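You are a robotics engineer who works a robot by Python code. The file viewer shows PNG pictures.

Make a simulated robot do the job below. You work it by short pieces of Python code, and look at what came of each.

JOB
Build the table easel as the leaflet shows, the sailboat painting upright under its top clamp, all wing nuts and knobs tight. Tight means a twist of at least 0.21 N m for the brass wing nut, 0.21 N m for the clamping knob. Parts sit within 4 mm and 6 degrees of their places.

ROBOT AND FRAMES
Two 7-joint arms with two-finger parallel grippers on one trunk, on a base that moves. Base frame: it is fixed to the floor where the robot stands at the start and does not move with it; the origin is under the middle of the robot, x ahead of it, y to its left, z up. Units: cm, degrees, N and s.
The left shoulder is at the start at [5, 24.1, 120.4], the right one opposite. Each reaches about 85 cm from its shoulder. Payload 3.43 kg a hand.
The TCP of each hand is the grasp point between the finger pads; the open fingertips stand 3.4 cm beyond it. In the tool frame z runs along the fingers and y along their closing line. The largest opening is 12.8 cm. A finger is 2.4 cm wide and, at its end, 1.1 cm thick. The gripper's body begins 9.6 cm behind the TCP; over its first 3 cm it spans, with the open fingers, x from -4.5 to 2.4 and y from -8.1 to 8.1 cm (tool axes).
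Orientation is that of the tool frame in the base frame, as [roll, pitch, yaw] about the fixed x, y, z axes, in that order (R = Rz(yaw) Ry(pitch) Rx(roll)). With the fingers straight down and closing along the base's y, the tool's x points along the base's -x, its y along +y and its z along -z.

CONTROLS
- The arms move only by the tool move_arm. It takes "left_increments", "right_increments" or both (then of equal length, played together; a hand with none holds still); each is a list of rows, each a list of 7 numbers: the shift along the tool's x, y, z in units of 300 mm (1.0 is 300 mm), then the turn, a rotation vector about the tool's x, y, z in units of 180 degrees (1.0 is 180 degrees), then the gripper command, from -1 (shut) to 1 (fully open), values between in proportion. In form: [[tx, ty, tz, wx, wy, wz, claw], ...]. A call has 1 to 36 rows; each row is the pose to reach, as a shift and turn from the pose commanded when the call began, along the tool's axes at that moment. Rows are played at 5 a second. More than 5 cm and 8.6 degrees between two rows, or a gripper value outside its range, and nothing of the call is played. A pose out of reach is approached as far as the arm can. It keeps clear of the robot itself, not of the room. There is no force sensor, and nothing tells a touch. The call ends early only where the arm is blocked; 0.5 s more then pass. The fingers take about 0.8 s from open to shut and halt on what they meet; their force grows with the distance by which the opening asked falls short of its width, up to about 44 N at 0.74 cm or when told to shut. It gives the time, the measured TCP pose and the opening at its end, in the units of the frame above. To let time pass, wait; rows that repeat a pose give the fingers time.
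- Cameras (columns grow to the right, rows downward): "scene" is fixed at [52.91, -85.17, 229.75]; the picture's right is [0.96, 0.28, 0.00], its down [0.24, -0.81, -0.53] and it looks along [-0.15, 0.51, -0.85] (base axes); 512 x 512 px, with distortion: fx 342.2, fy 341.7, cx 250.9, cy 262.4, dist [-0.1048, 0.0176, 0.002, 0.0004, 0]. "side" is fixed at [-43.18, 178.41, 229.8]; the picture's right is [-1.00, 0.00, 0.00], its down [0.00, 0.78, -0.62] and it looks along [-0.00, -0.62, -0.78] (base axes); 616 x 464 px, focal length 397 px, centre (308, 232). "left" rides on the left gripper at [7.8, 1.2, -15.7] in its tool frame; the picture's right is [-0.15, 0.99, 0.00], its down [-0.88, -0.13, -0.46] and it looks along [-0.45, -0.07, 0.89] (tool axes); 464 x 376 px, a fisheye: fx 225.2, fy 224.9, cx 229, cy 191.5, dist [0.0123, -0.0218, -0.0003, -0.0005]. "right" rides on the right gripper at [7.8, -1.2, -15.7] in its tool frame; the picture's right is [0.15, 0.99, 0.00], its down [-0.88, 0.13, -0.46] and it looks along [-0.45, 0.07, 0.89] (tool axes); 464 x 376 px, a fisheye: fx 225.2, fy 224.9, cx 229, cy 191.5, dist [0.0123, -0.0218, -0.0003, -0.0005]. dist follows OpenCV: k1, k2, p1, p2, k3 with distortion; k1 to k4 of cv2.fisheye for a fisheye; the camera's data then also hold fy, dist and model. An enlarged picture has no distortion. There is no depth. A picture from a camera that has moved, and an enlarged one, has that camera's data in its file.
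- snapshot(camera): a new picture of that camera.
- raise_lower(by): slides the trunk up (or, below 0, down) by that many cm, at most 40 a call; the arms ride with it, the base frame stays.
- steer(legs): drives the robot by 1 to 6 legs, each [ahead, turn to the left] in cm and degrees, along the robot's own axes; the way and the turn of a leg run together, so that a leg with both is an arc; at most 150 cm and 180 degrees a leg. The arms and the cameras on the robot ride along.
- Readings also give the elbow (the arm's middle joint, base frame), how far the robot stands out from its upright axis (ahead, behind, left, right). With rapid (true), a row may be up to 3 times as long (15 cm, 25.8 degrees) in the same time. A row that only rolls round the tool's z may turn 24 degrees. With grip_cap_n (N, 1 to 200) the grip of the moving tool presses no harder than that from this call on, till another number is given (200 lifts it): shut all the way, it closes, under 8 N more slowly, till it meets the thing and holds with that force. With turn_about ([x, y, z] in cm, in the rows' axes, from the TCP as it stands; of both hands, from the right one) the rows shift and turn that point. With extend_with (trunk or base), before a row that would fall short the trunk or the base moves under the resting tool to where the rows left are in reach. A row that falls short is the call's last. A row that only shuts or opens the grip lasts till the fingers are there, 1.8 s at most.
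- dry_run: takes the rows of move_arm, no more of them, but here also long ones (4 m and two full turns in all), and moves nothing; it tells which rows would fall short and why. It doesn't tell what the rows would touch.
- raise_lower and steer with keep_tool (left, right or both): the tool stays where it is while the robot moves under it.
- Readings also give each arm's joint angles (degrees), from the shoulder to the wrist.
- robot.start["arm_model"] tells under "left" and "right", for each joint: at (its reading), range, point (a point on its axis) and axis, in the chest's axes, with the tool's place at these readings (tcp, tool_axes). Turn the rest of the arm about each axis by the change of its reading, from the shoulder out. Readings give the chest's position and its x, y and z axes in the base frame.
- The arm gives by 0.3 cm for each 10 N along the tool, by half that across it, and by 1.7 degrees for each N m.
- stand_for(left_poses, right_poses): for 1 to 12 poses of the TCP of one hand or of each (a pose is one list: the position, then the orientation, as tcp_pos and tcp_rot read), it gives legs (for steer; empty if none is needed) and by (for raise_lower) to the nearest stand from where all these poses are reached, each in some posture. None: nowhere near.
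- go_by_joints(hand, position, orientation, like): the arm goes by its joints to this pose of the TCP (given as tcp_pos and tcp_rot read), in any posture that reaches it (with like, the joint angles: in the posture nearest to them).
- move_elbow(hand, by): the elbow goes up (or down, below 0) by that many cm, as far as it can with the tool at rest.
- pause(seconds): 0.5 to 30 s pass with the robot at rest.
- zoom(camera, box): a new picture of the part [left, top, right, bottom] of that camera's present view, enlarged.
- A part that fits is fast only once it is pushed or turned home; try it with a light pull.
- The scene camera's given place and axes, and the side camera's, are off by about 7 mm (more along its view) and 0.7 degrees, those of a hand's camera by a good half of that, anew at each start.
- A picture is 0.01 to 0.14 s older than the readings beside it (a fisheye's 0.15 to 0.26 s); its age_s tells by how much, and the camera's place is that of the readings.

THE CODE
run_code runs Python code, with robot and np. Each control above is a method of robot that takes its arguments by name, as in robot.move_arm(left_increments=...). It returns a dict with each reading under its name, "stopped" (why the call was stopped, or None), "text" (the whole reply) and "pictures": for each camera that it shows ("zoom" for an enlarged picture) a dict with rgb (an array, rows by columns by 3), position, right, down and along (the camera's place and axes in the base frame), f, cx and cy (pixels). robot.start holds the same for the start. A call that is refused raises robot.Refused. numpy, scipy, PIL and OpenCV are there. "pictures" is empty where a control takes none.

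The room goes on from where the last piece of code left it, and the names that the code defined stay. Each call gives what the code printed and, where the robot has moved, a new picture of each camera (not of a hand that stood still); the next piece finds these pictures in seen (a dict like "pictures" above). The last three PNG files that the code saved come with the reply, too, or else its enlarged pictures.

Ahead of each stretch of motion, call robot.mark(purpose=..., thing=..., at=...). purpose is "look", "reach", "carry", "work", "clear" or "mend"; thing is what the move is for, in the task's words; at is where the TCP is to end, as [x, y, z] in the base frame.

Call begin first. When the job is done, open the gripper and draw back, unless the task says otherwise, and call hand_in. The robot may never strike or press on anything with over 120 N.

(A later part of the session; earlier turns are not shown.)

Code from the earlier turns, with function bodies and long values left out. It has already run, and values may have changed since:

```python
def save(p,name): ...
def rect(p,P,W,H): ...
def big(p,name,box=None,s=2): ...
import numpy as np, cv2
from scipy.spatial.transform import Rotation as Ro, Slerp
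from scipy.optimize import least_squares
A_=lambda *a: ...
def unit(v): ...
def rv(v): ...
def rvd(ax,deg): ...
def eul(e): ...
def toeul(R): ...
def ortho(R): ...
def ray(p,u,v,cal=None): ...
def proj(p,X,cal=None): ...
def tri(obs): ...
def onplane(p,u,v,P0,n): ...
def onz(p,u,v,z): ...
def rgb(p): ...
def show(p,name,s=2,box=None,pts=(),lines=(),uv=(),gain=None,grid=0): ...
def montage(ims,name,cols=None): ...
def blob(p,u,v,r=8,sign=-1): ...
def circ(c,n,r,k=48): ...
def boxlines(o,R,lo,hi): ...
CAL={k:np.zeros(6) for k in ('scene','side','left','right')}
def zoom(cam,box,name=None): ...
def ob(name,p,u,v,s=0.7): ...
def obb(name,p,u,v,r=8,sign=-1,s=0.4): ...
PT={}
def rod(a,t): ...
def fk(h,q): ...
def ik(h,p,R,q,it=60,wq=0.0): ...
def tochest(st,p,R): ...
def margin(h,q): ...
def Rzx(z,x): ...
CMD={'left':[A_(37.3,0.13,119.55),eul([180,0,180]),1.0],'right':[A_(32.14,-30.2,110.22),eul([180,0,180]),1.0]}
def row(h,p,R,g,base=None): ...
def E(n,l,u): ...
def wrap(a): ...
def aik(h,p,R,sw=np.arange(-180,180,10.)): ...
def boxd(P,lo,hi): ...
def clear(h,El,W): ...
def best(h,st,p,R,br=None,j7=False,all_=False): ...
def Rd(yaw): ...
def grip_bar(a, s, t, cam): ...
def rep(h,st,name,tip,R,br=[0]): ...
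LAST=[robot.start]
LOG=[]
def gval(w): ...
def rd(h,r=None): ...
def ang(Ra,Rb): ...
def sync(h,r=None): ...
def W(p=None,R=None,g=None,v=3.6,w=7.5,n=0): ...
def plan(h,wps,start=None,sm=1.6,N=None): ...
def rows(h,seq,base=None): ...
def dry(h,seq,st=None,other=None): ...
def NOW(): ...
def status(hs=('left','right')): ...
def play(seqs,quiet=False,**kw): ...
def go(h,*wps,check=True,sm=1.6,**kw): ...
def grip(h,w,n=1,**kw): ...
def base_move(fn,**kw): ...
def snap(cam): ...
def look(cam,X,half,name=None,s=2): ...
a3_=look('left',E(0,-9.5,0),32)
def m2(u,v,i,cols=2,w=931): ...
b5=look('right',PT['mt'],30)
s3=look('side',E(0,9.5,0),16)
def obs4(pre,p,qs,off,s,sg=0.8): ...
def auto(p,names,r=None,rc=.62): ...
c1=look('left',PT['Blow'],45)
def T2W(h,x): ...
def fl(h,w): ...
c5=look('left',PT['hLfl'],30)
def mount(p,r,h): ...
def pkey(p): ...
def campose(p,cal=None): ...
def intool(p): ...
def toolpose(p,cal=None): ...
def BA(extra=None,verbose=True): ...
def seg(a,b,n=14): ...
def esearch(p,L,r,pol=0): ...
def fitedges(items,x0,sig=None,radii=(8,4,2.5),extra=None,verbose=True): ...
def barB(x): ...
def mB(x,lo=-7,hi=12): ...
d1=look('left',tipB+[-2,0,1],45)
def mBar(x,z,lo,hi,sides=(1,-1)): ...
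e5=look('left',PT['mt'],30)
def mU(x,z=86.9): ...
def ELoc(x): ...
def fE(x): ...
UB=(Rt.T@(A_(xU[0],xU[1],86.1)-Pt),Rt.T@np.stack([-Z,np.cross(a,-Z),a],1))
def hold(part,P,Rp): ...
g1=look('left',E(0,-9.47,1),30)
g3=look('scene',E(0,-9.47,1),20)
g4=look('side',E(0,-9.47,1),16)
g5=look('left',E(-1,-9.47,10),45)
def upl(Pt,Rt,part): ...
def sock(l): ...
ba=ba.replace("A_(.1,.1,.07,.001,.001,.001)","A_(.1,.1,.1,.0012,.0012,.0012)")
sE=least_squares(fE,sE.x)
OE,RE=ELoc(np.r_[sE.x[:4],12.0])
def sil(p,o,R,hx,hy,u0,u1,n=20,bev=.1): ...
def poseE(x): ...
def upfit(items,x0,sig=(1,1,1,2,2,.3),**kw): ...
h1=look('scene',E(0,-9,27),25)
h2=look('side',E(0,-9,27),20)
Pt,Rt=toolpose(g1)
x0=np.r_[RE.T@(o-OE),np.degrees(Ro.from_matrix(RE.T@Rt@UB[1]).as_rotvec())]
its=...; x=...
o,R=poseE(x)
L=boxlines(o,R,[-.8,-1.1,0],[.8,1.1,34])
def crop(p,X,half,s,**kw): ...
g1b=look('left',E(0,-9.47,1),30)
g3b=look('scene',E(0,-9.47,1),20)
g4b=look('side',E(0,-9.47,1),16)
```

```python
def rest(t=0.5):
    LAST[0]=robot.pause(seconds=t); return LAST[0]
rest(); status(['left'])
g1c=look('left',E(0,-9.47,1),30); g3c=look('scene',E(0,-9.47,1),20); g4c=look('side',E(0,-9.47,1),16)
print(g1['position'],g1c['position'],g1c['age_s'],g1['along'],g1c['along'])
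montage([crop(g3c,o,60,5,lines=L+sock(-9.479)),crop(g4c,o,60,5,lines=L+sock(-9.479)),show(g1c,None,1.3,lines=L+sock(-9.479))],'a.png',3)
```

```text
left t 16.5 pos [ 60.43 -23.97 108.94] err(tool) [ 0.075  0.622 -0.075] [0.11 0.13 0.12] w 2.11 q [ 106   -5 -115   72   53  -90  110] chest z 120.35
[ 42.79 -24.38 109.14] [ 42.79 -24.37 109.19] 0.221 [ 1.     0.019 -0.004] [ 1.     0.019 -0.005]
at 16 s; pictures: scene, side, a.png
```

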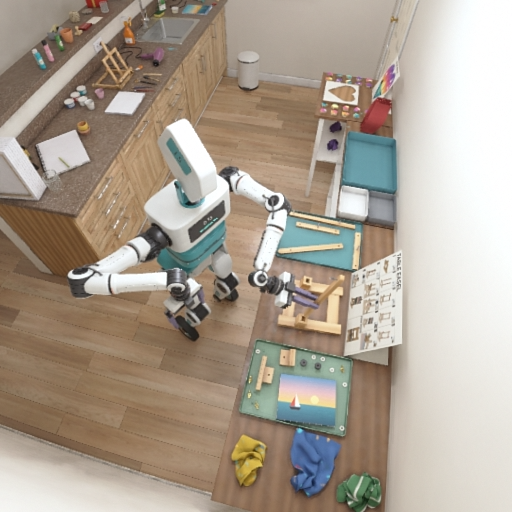

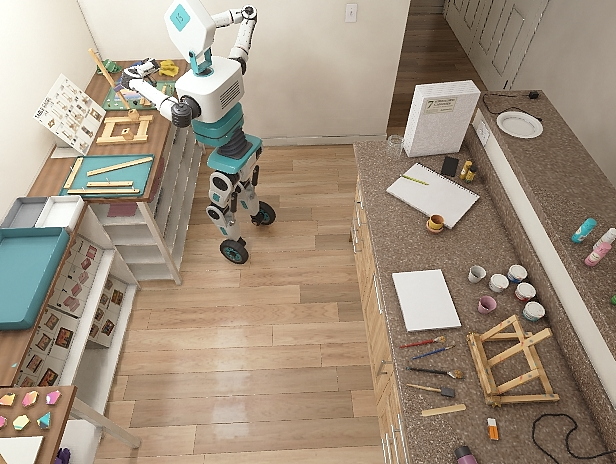

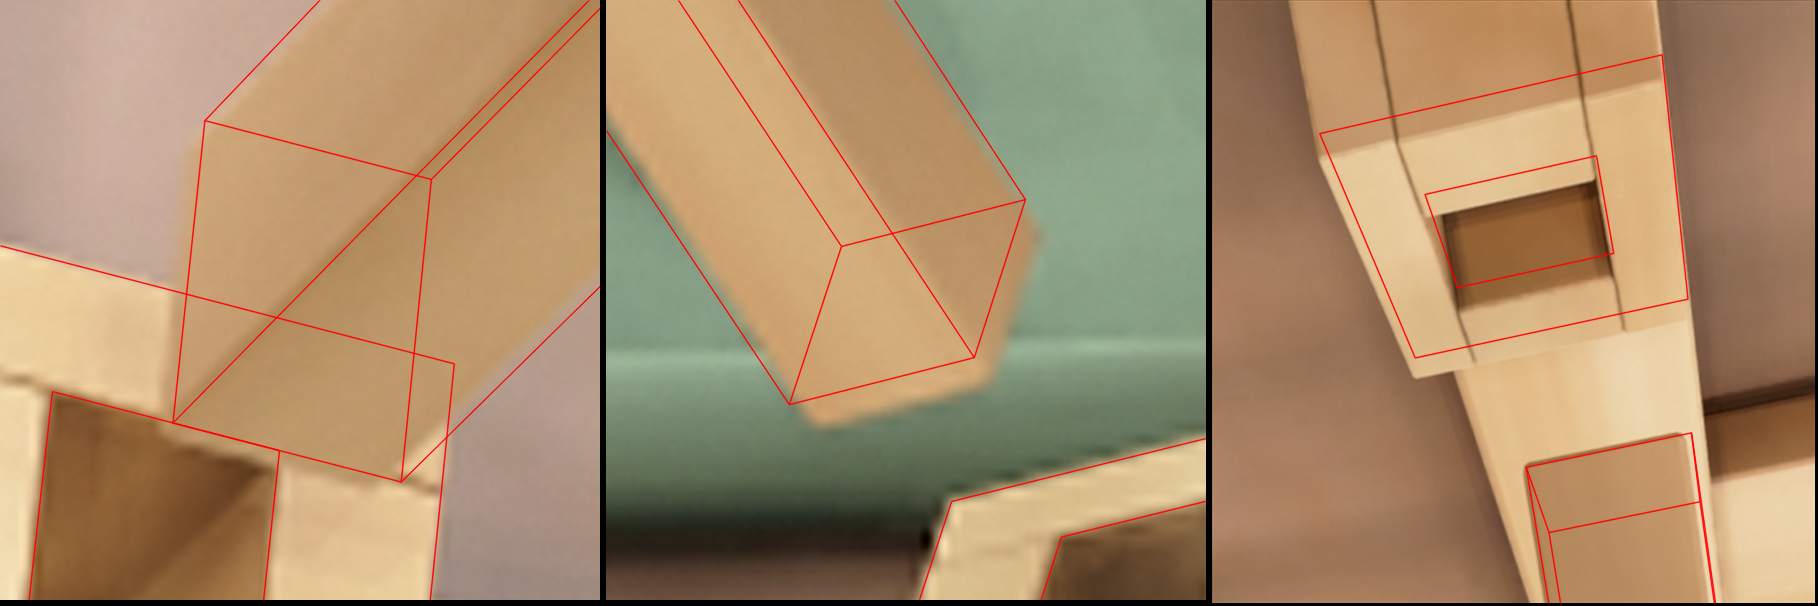

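```python
STALE={p['_k'] for p in (a3_,b5,c1,d1,e5,g1)}
ba=ba.replace("sig[k]=A_(.1,.1,.1,.0012,.0012,.0012)","sig[k]=A_(.08,.08,.06,.001,.001,.001)*(5 if k in STALE else 1)"); exec(ba); open('ba.py','w').write(ba)
obs4('sR',g1c,[(1662,78),(1686,320),(1417,378),(1322,159)],(1212,0),1.3,1.5); obs4('hR',g1c,[(1596,180),(1613,275),(1459,311),(1428,218)],(1212,0),1.3,1.2)
g2c=look('left',PT['mb'],22); g6c=look('left',PT['ch'],14); g7c=look('left',PT['w4'],22)
s=BA(verbose=False)
auto(g2c,['mb','r2r'],rc=.8); auto(g6c,['ch'],rc=.8); auto(g7c,['w3','w4','w5'],rc=.45)
s=BA(); sE=least_squares(fE,sE.x); print(sE.x,np.abs(sE.fun).max()); print({n:PT[n] for n in ('sp1','sp2','sp3','mt','mb','r2l','w1')})
montage([show(p,None,1.2,pts=list(PT.values())) for p in (g2c,g6c,g7c)],'a.png')
```

```text
mb 1.7 1.4; r2r 2.6 0.0; 
ch -5.8 -3.7; 
w3 -1.7 -0.8; w4 -2.5 0.7; w5 -2.2 0.8; 
scene [0.118 0.247 0.545] [-0.281  0.621  0.772] sd [0.272 0.222 0.252] [0.082 0.101 0.079]
side [ 0.197 -0.102  0.146] [ 0.403  0.069 -0.051] sd [0.337 0.276 0.432] [0.063 0.096 0.083]
left [-0.233  0.087  0.317] [-0.029 -0.106  0.182] sd [0.027 0.041 0.071] [0.102 0.066 0.059]
right [ 0.307  0.166 -0.619] [ 0.117 -0.001  0.152] sd [0.063 0.065 0.078] [0.156 0.15  0.091]
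('left', np.float64(29.53), np.float64(1.37), np.float64(135.3)) [-0.014 -0.013 -0.019] [ 0.02   0.    -0.021]
('right', np.float64(8.86), np.float64(-38.73), np.float64(125.89)) [-0.141  0.008  0.044] [-0.039  0.16  -0.12 ]
('left', np.float64(51.19), np.float64(26.64), np.float64(107.35)) [-0.013  0.194  0.072] [ 0.013  0.016 -0.082]
('left', np.float64(42.79), np.float64(-24.37), np.float64(109.19)) [ 0.043  0.058 -0.03 ] [-0.059  0.002  0.016]
('left', np.float64(27.25), np.float64(-11.46), np.float64(135.28)) [-0.065 -0.091  0.012] [ 0.116 -0.023 -0.162]
('left', np.float64(42.79), np.float64(-24.38), np.float64(109.14)) [0.098 0.14  0.28 ] [-0.132 -0.138  0.007]
('right', np.float64(24.37), np.float64(-31.29), np.float64(125.89)) [ 0.025 -0.109 -0.02 ] [-0.021  0.002 -0.004]
('left', np.float64(50.22), np.float64(24.56), np.float64(120.35)) [-0.045  0.086 -0.07 ] [-0.137 -0.047 -0.039]
('left', np.float64(51.27), np.float64(26.36), np.float64(106.08)) [-0.046  0.042  0.066] [-0.001  0.015 -0.022]
('left', np.float64(51.01), np.float64(27.82), np.float64(107.82)) [-0.002 -0.007  0.046] [-0.018  0.01  -0.026]
  res sRbl left [1.636 3.557]
  res r2r left [-1.426  0.408]
fingers [1.165 0.088 3.384] [[0.3, -0.7], [-0.4, 3.0], [-2.3, 2.0], [0.4, 0.2], [-1.4, -1.7], [0.2, -0.6], [1.0, 1.4], [0.1, -0.4], [0.4, -0.7], [-0.4, 0.0], [0.5, -0.6], [1.0, 0.0]]
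cost 78.13416541011736 310
[ 59.083 -15.207  92.159   5.095  11.988   9.484   1.977   2.072   0.813   1.109] 0.04155369485371807
{'sp1': array([ 49.257, -30.49 ,  85.119]), 'sp2': array([67.039, -1.429, 84.987]), 'sp3': array([ 59.328, -12.798,  85.029]), 'mt': array([46.991, 12.573, 86.364]), 'mb': array([70.141, 21.864, 86.351]), 'r2l': array([79.135, 31.058, 86.492]), 'w1': array([ 44.38 , -41.787,  85.97 ])}
at 16 s; pictures: a.png
```

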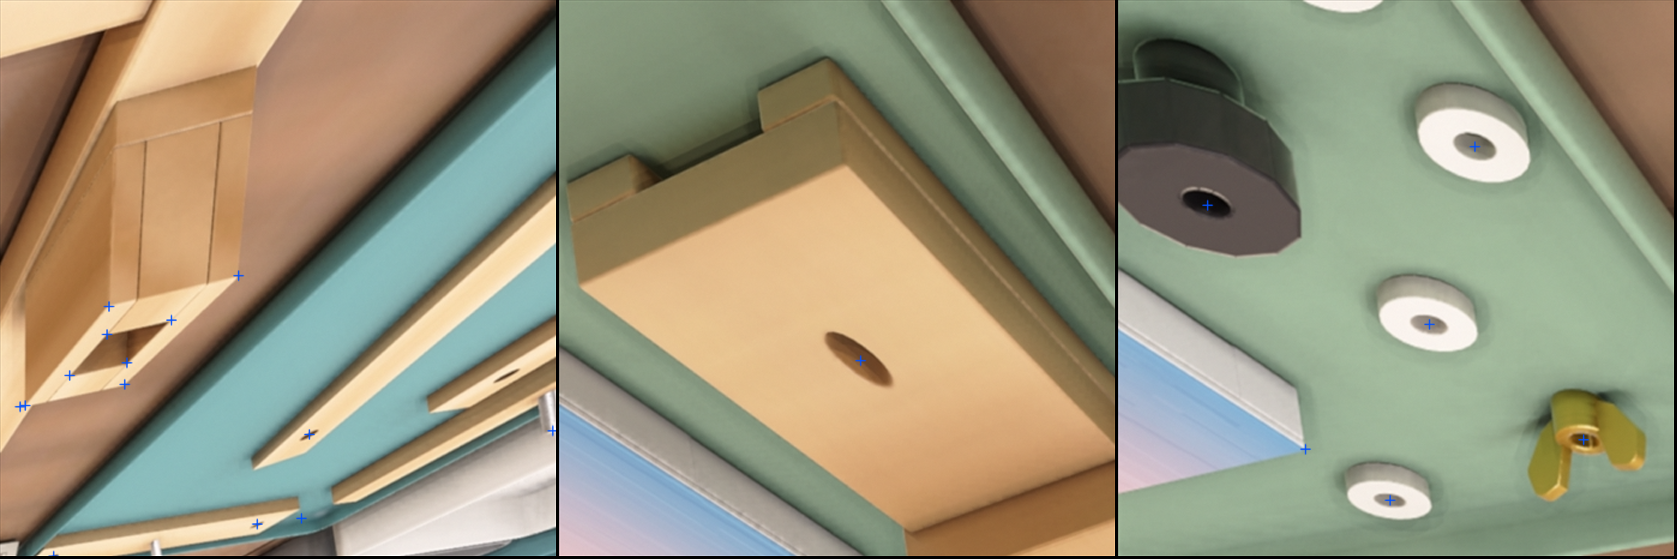

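```python
OE,RE=ELoc(np.r_[sE.x[:4],12.0]); nE,lE,uE=RE.T
def locsock(p,l,edges='all'):
    """refine this hand pose's shift from the socket's outline"""
    k=p['_k']; d0=CAL.get(k,np.zeros(6)).copy()
    def fn(x):
        L=[]
        for dn,dl in ((1.977,2.072),(.813,1.11)):
            P=lambda i,j:E(i*dn,l+j*dl,0)-x
            L+=[seg(P(-1,-.85),P(-1,.85),12)]
            if dn>1: L+=[seg(P(-.85,1),P(.85,1),12),seg(P(-.85,-1),P(.85,-1),12)]
        return L
    x=fitedges([(p,fn)],np.zeros(3),sig=[.06,.1,.06],radii=(7,4,2.5)); CAL[k]=d0+np.r_[x,0,0,0]; return x
def upmeas(l,x0,name='a.png',hand_span=(.4,3),foot='front',loc=True):
    o=E(*x0[:3])
    a=look('left',(o+E(0,l,0))/2,26); b=look('left',o+uE*7-nE,45); c=look('scene',o+uE*3,20); d=look('side',o+uE*2,16); e=look('scene',o+uE*25,25); f=look('side',o+uE*25,20)
    campose(a)
    if loc: locsock(a,l)
    x,its=upfit([(a,[hand_span],foot),(b,[(4,11)],None),(c,[(1.5,6)],None),(d,[(.5,7)],'left'),(e,[(18,31)],None),(f,[(18,31)],None)],x0,radii=(7,4,2.5))
    montage([crop(p,o,h,s_,lines=fn(x)+sock(l)) for (p,fn),h,s_ in ((its[0],200,1.5),(its[2],75,4),(its[3],75,4))],name,3)
    return x
x=upmeas(-9.484,x+[0,0,-.25,0,0,0],loc=False)
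def shiftheld(h,cur,tgt):
    """CMD pose that takes the held part from pose cur to pose tgt"""
    D=tgt[1]@cur[1].T; return tgt[0]+D@(CMD[h][0]-cur[0]),D@CMD[h][1]
p,R=shiftheld('left',poseE(x),(E(0,-9.484,.3),RE))
go('left',W(p,R,v=1.0)); rest()
x=upmeas(-9.484,A_(0,-9.484,.3,0,0,0))
```

```text
fit [-0.168 -8.81   2.943  0.034  0.189  0.216] sd [0.009 0.004 0.005 0.027 0.026 0.214] n 237 / 260 mad 0.49
left t 17.7 pos [ 60.03 -24.83 106.41] err(tool) [ 0.014  0.456 -0.154] [-0.2   0.32  0.05] w 2.11 q [ 103   -7 -116   69   52  -89  111] chest z 120.35
fit [ 0.164  0.062 -0.222] sd [0.018 0.002 0.016] n 48 / 48 mad 0.16
fit [-0.052 -9.585  0.32   0.071  0.185  0.198] sd [0.008 0.004 0.005 0.025 0.024 0.274] n 245 / 260 mad 0.43
at 18 s; pictures: scene, left, side, a.png
```

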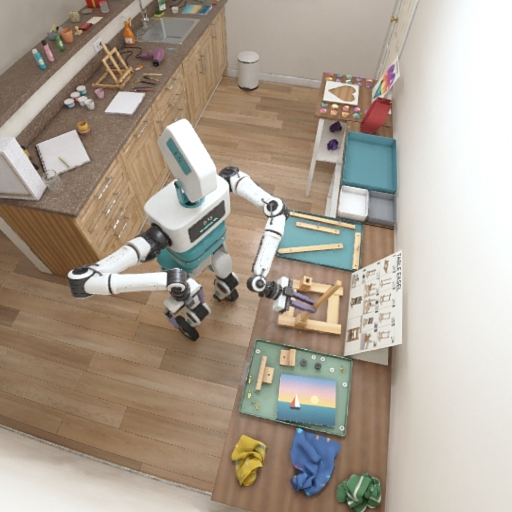

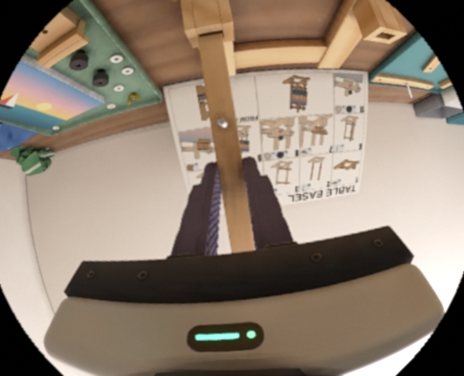

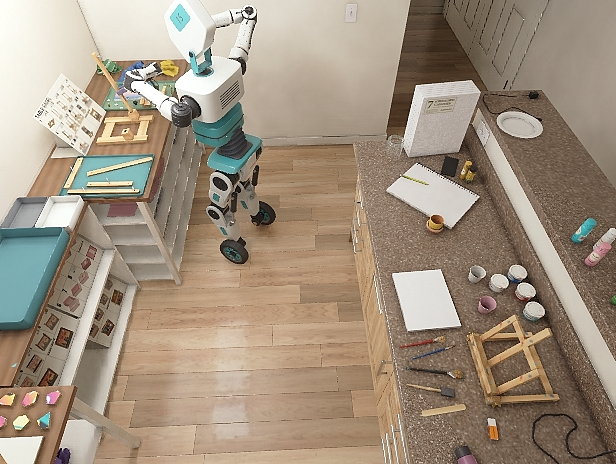

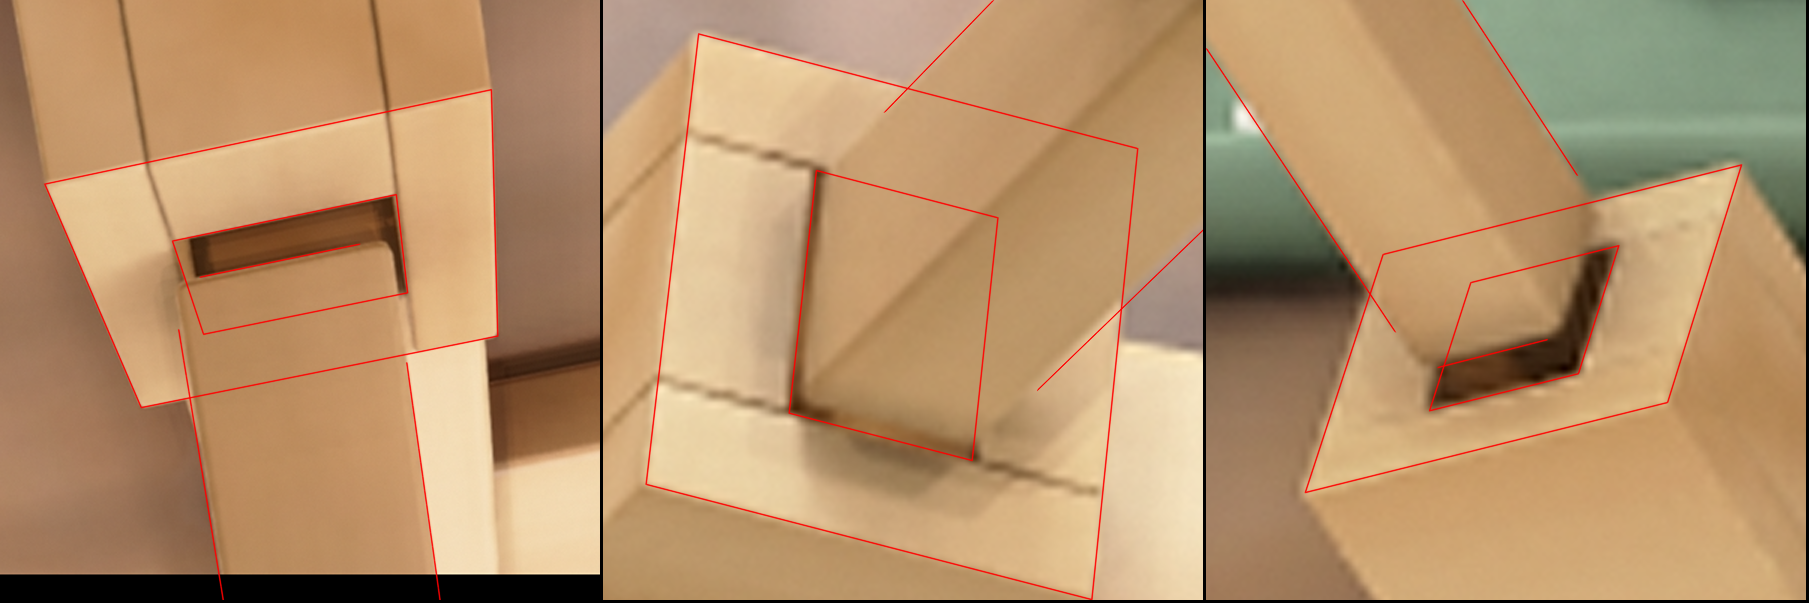

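```python
p,R=shiftheld('left',poseE(x),(E(0,-9.484,.15),RE))
go('left',W(p,R,v=.15),W(p-uE*.4,v=.2),sm=.8); rest(); status(['left'])
def upmeas2(l,x0,name='a.png'):
    o=E(*x0[:3]); d_=max(0,-x0[2]); m=E(0,l,0)
    a=look('left',m+uE*.8,26); b=look('left',o+uE*8-nE,45); c=look('scene',m+uE*3,20); d=look('side',m+uE*2,16); e=look('scene',o+uE*25,25); f=look('side',o+uE*25,20)
    campose(a); locsock(a,l)
    x,its=upfit([(a,[(d_+.5,d_+3)],None),(b,[(d_+3,11)],None),(c,[(d_+2.5,d_+5)],None),(d,[(d_+1.5,d_+5)],None),(e,[(18,31)],None),(f,[(18,31)],None)],x0,sig=(1,1,.001,2,2,.3),radii=(7,4,2.5))
    o,R=poseE(x); st_=[o+R@[-3.45,0,8.45],o+R@[-3.45,0,33.4]]
    montage([crop(p,o_,h,s_,lines=fn(x)+sock(l),pts=st_) for (p,fn),o_,h,s_ in ((its[0],m+uE*.8,200,1.5),(its[2],m,75,4),(its[3],m,75,4),(its[1],st_[0],200,1.5),(its[4],st_[1],75,4),(its[5],st_[1],75,4))],name,3)
    return x
x=upmeas2(-9.484,A_(0,-9.484,-.25,0,0,0))
```

```text
left t 19.4 pos [ 60.06 -24.85 106.06] err(tool) [-0.246  0.307 -0.125] [ 0.14 -0.19 -0.12] w 2.11 q [ 103   -7 -116   70   50  -89  112] chest z 120.36
left t 19.9 pos [ 60.04 -24.85 106.06] err(tool) [-0.237  0.309 -0.142] [ 0.25 -0.19 -0.16] w 2.11 q [ 103   -7 -116   70   50  -89  112] chest z 120.35
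fit [ 0.676 -0.175 -0.564] sd [0.085 0.014 0.073] n 23 / 48 mad 0.08
fit [ 0.112 -9.7   -0.25  -0.239 -0.432 -0.212] sd [0.008 0.01  0.001 0.04  0.026 0.365] n 164 / 240 mad 0.37
at 20 s; pictures: scene, left, side, a.png
```

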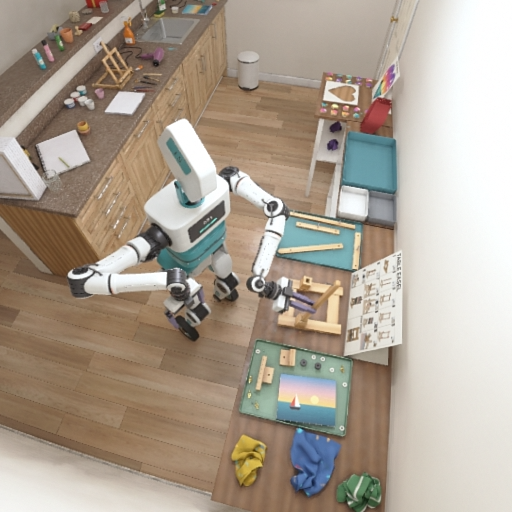

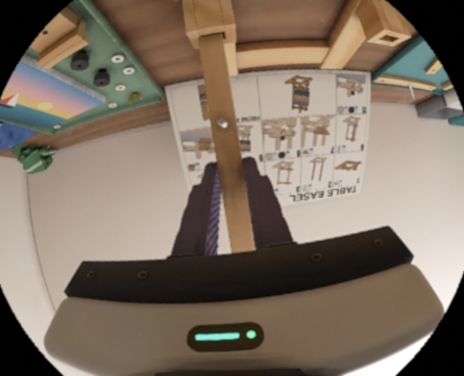

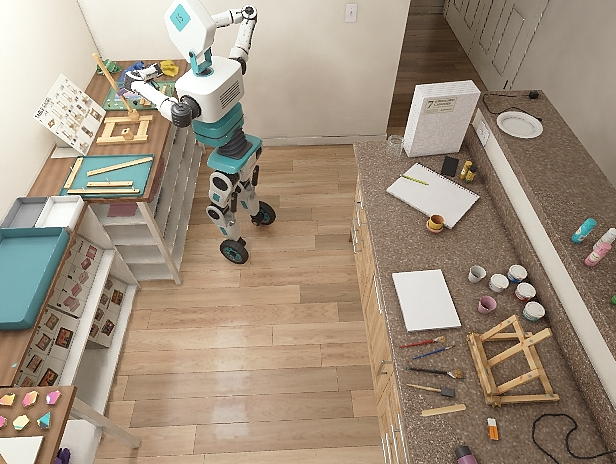

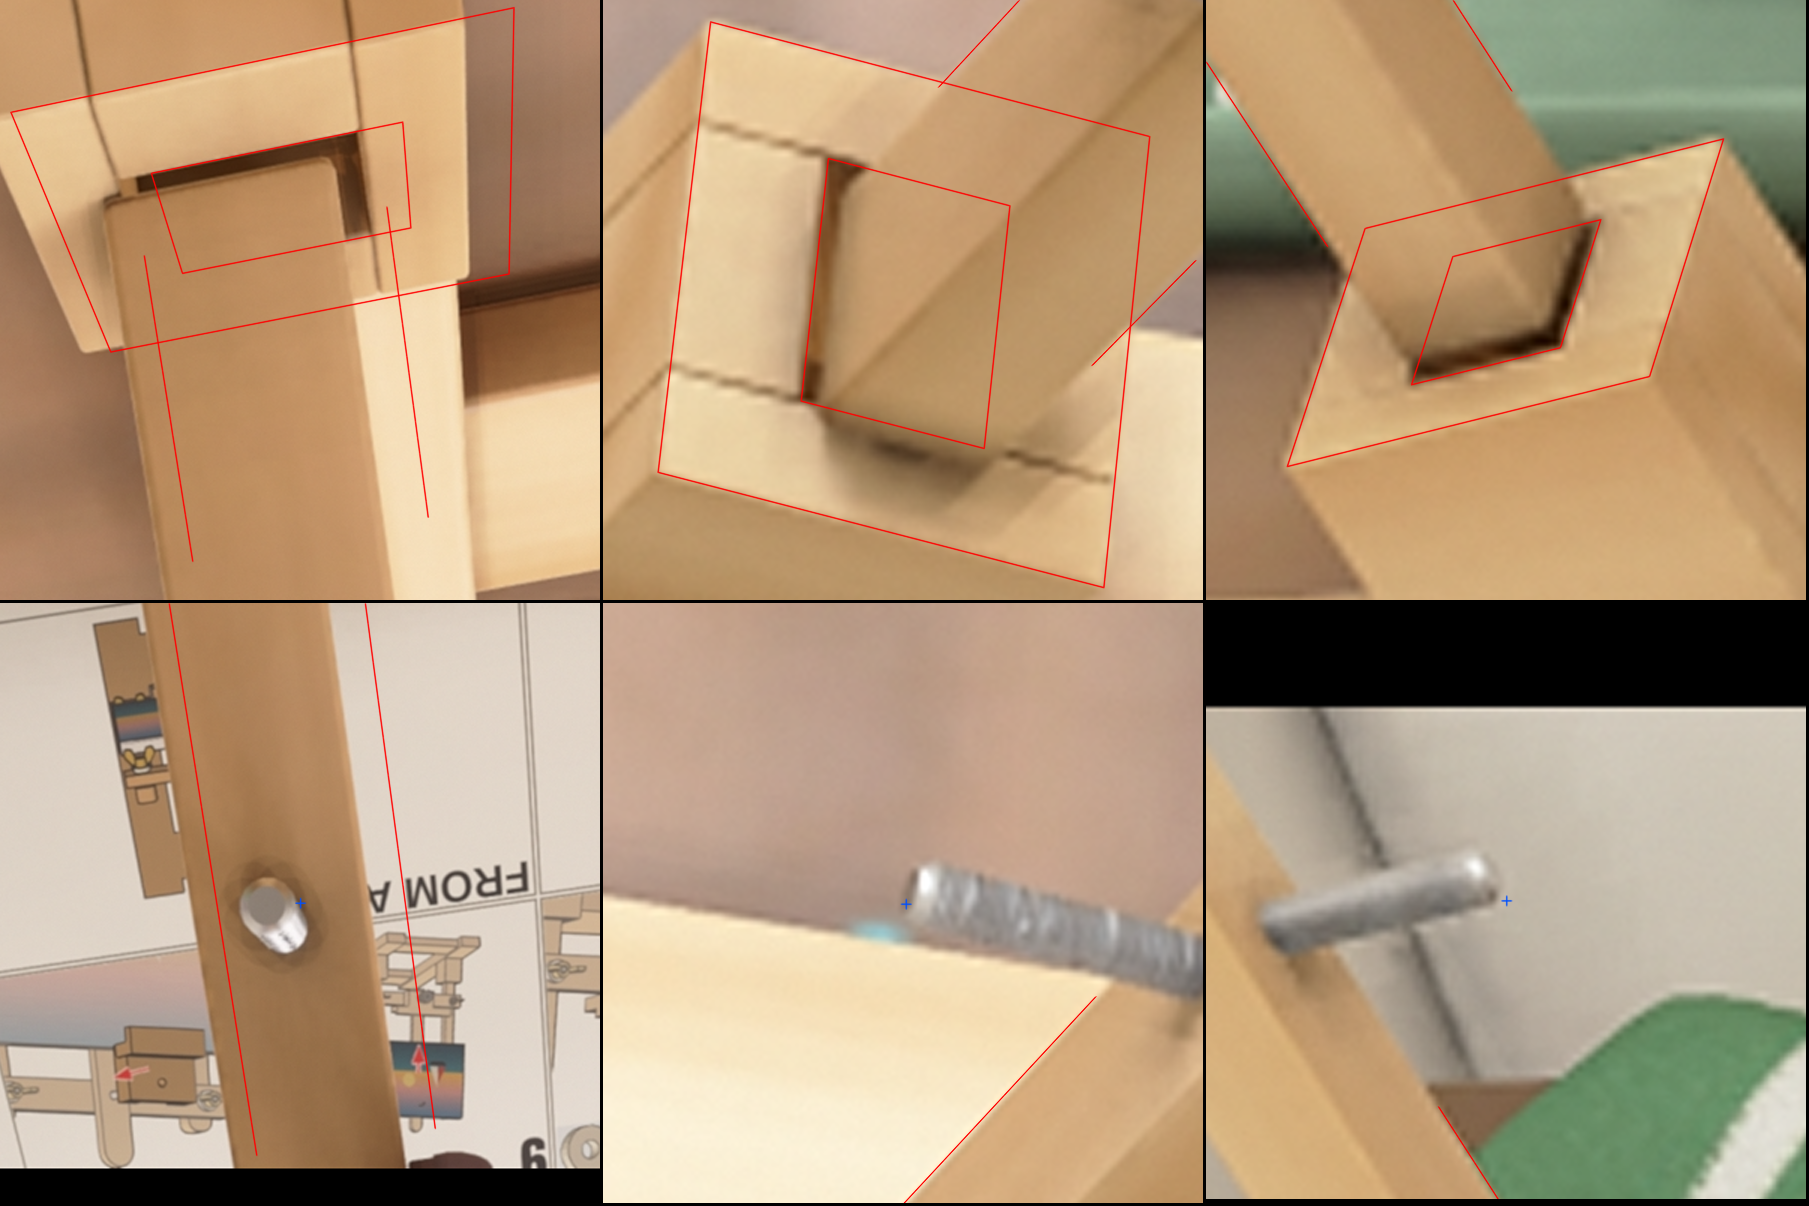

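```python
def locsock(p,l):
    k=p['_k']; d0=CAL.get(k,np.zeros(6)).copy()
    def fn(x):
        L=[]
        for dn,dl in ((1.977,2.072),(.813,1.11)):
            P=lambda i,j:E(i*dn,l+j*dl,0)-x
            L+=[seg(P(-1,-.85),P(-1,.85),12)]
            if dn>1: L+=[seg(P(-.85,1),P(.85,1),12),seg(P(-.85,-1),P(.85,-1),12)]
        return L
    x=fitedges([(p,fn)],np.zeros(3),sig=[.01,.03,.01],radii=(16,8,4,2.5),verbose=False); CAL[k]=d0+np.r_[x,0,0,0]; print('cam shift',x); return x
robot.mark(purpose='mend',thing='upright',at=[float(v) for v in CMD['left'][0]+uE*.42])
go('left',W(CMD['left'][0]+uE*.42,v=.3),sm=.8); rest()
x=upmeas(-9.484,A_(0,-9.52,.17,0,0,0))
```

```text
left t 20.8 pos [ 59.98 -25.01 106.19] err(tool) [ 0.085  0.153 -0.16 ] [ 0.13  0.01 -0.07] w 2.11 q [ 103   -7 -116   70   51  -89  112] chest z 120.35
cam shift [ 0.169  0.174 -0.181]
fit [ 0.061 -9.714  0.186 -0.16  -0.28  -0.357] sd [0.011 0.006 0.006 0.029 0.029 0.376] n 227 / 260 mad 0.51
at 21 s; pictures: scene, side, a.png
```

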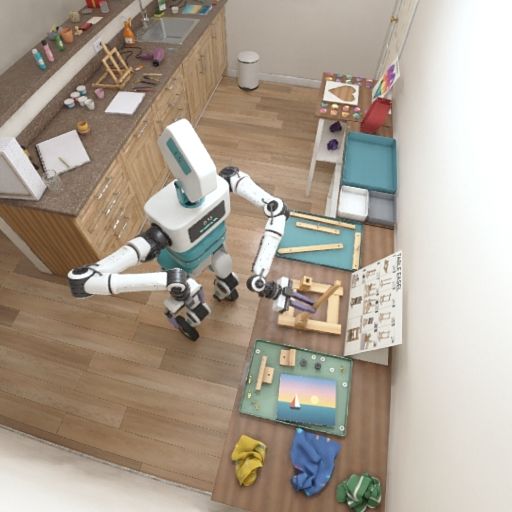

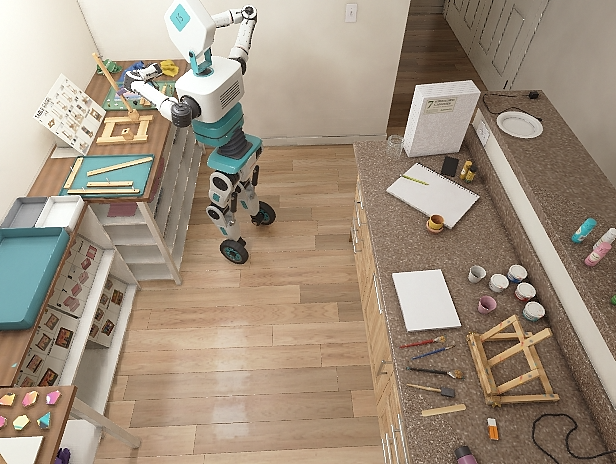

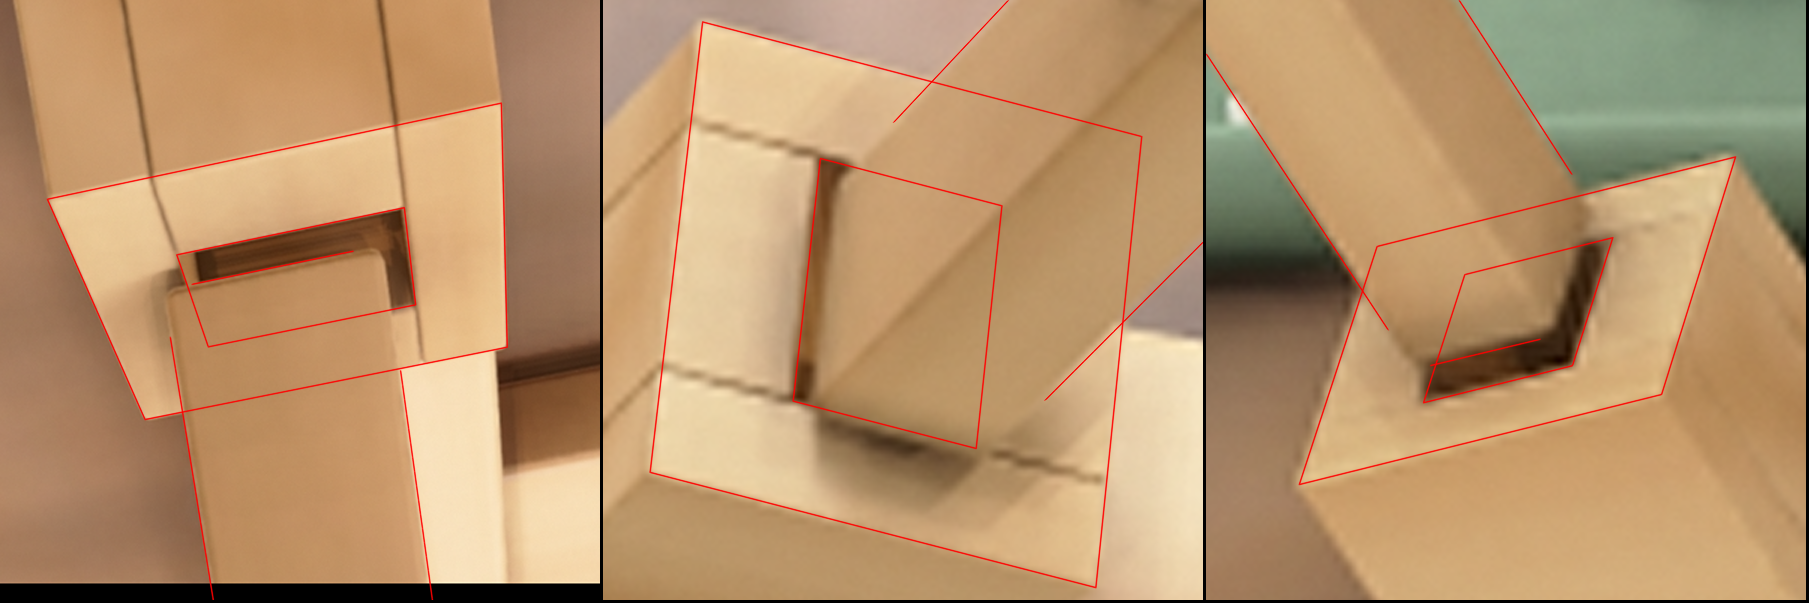

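```python
go('left',W(CMD['left'][0]+RE@[-.06,.23,-.06],v=.3),sm=.8); rest(); status(['left'])
x=upmeas(-9.484,A_(0,-9.484,.13,-.16,-.28,-.3))
for c,r in LOG[-5:]:
    q=r['left_joint angles']; ch=A_(r['chest position']); C=A_(r['chest axes']).T; pf,Rf,_,_=fk('left',q)
    print(q,RE.T@(C@pf+ch-c['left'][0]),RE.T@(A_(r['left_tcp_pos'])-c['left'][0]),ch,r['robot x, y, heading'])
```

```text
left t 22.1 pos [ 59.86 -24.68 106.15] err(tool) [ 0.089  0.262 -0.181] [ 0.23 -0.09 -0.07] w 2.11 q [ 103   -6 -116   71   50  -90  113] chest z 120.35
left t 22.6 pos [ 59.85 -24.71 106.12] err(tool) [ 0.121  0.233 -0.178] [ 0.23 -0.09 -0.07] w 2.11 q [ 103   -6 -116   71   50  -90  113] chest z 120.35
cam shift [ 0.109  0.16  -0.188]
fit [-0.035 -9.463  0.134 -0.188 -0.341 -0.349] sd [0.007 0.005 0.005 0.027 0.023 0.256] n 247 / 260 mad 0.43
[106.3, -4.9, -114.7, 71.8, 53.3, -89.8, 110.0] [-0.097  0.62  -0.185] [-0.072  0.621 -0.096] [  0.03  -0.01 120.35] [-0.06, -0.21, -25.2]
[103.1, -6.9, -115.6, 69.4, 51.5, -89.3, 111.4] [-0.072  0.485 -0.039] [-0.151  0.457  0.029] [  0.02  -0.01 120.35] [-0.06, -0.21, -25.2]
[102.7, -6.8, -115.9, 70.0, 50.5, -89.1, 112.4] [-0.087  0.282  0.225] [-0.057  0.306  0.271] [  0.     0.   120.36] [-0.06, -0.21, -25.2]
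[102.8, -6.7, -115.7, 70.1, 50.6, -89.1, 112.1] [-0.129  0.263 -0.13 ] [-0.175  0.154 -0.042] [  0.01   0.   120.35] [-0.06, -0.21, -25.2]
[103.0, -6.2, -115.7, 71.2, 50.5, -89.6, 112.6] [-0.141  0.384 -0.058] [-0.195  0.263 -0.039] [  0.02   0.   120.35] [-0.06, -0.21, -25.2]
at 23 s; pictures: scene, side, a.png
```

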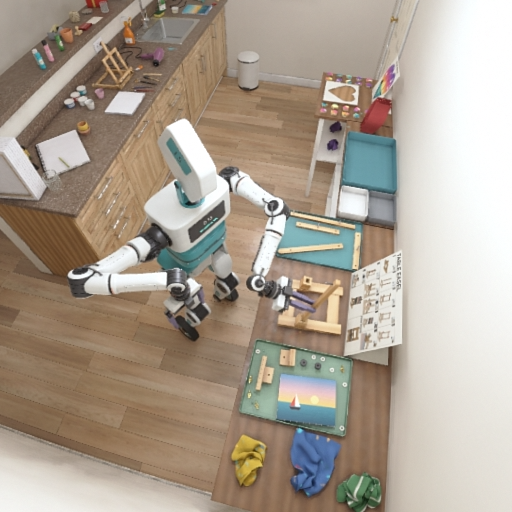

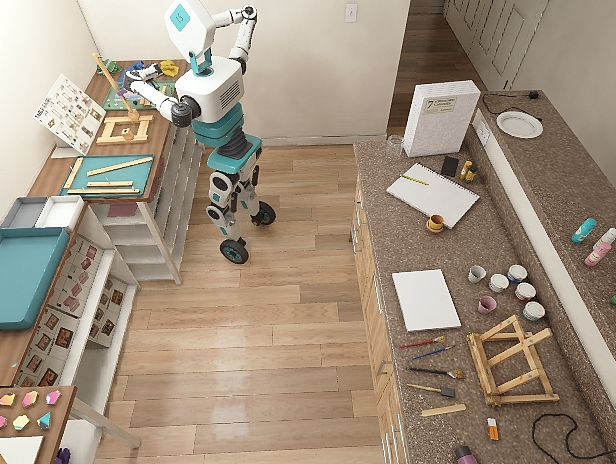

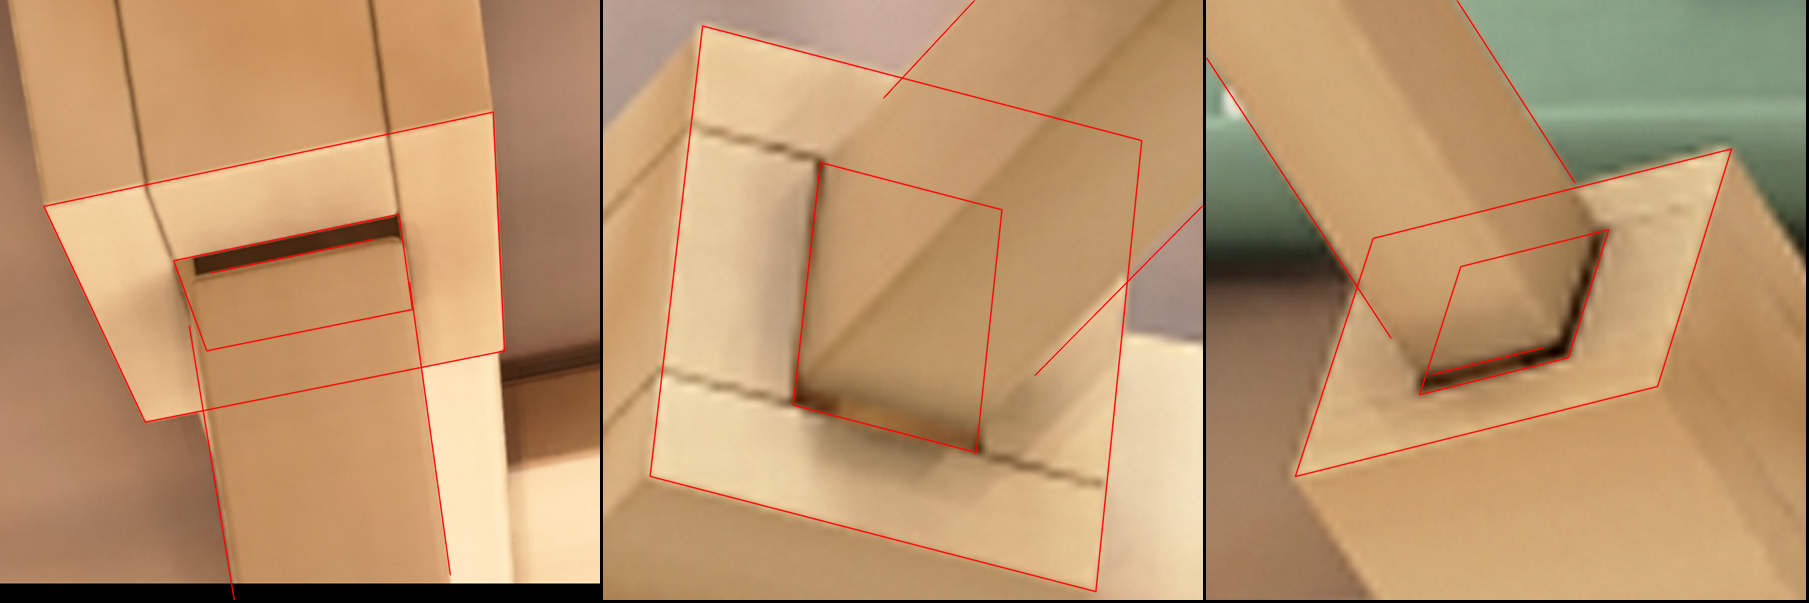

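```python
robot.mark(purpose='carry',thing='upright',at=[float(v) for v in CMD['left'][0]-uE*4.8])
p=CMD['left'][0]+RE@[.03,-.015,-.06]
go('left',W(p,v=.1),W(p-uE*.3,v=.15),sm=.8); rest()
x=upmeas2(-9.484,A_(0,-9.484,-.22,-.18,-.3,-.3))
```

```text
left t 23.7 pos [ 60.03 -24.7  105.85] err(tool) [-0.059  0.244 -0.016] [ 0.13 -0.09 -0.07] w 2.11 q [ 102   -6 -116   71   50  -89  113] chest z 120.35
cam shift [ 0.178  0.121 -0.135]
fit [ 0.04  -9.51  -0.22  -0.076 -0.252 -0.284] sd [0.01  0.006 0.001 0.027 0.027 0.334] n 235 / 240 mad 0.56
at 24 s; pictures: scene, left, side, a.png
```

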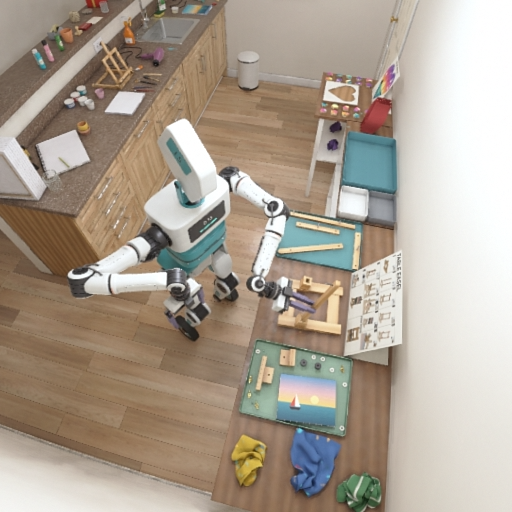

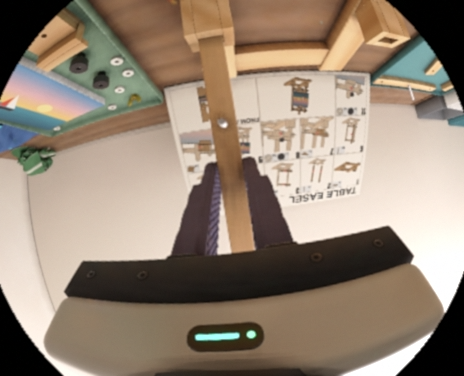

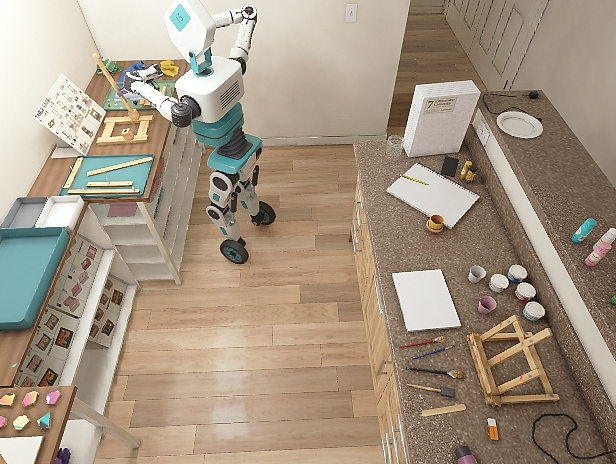

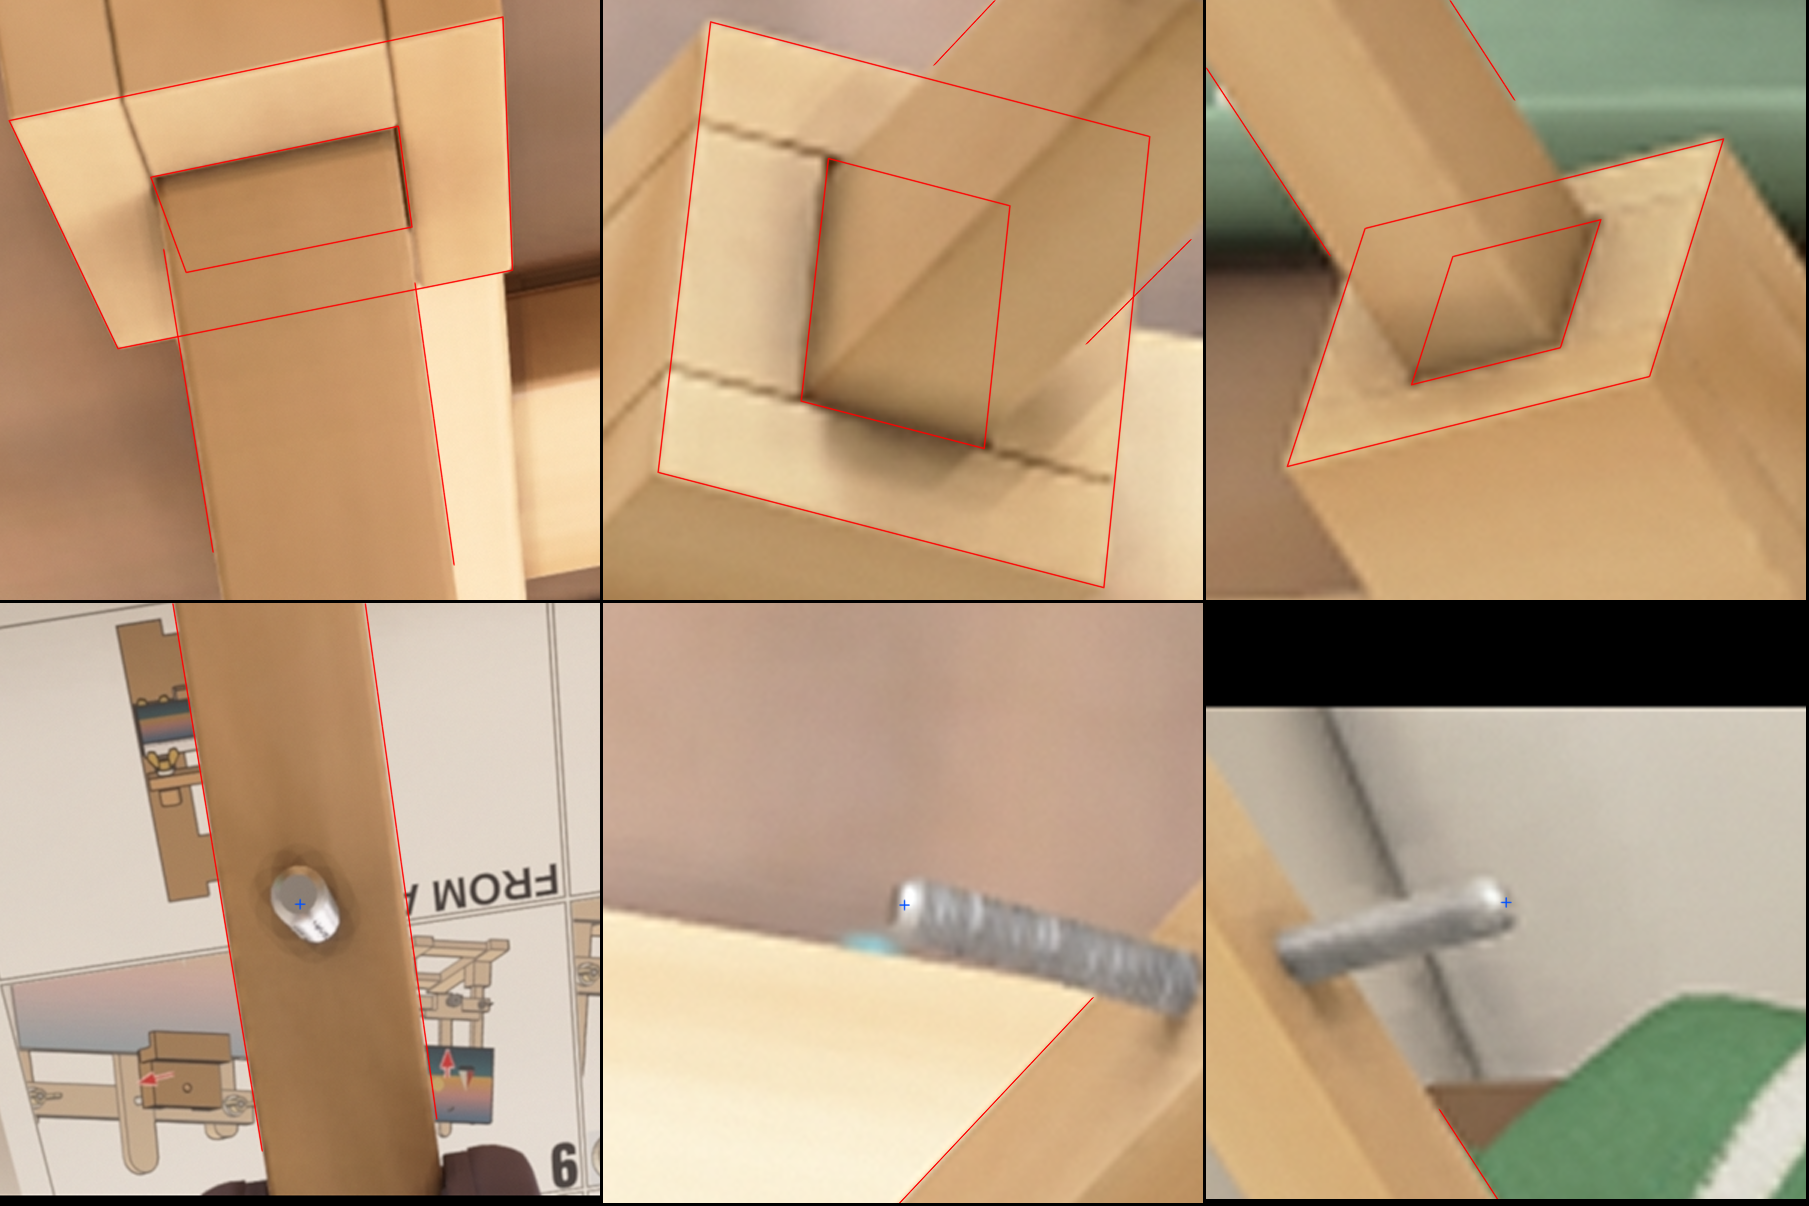

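```python
print(RE.T@(onplane(s3,614/1.5,(1287-771)/1.5,E(0,9.484+2.072,0),lE)-OE), RE.T@(onplane(c5,549/1.5,196/1.5,E(0,9.484+2.072,0),lE)-OE))
p=CMD['left'][0]; R=RE@rv(np.radians([.08,.25,0]))@RE.T
foot=E(0,-9.484,-.22)
go('left',W(foot+R@(p-foot)-uE*4.3,R@CMD['left'][1],v=.6),sm=1.2); rest()
x=upmeas2(-9.484,A_(0,-9.484,-4.52,0,0,0))
```

```text
[-1.967 11.556 -4.224] [-2.002 11.556 -4.265]
left t 26.3 pos [ 59.08 -24.69 101.96] err(tool) [-0.29   0.358 -0.26 ] [ 0.21 -0.24 -0.01] w 2.11 q [  99   -8 -118   70   49  -89  116] chest z 120.15
cam shift [ 0.076  0.09  -0.118]
fit [ 0.002 -9.488 -4.52   0.004 -0.262 -0.165] sd [0.01  0.007 0.001 0.04  0.032 0.192] n 226 / 240 mad 0.69
at 27 s; pictures: scene, left, side, a.png
```

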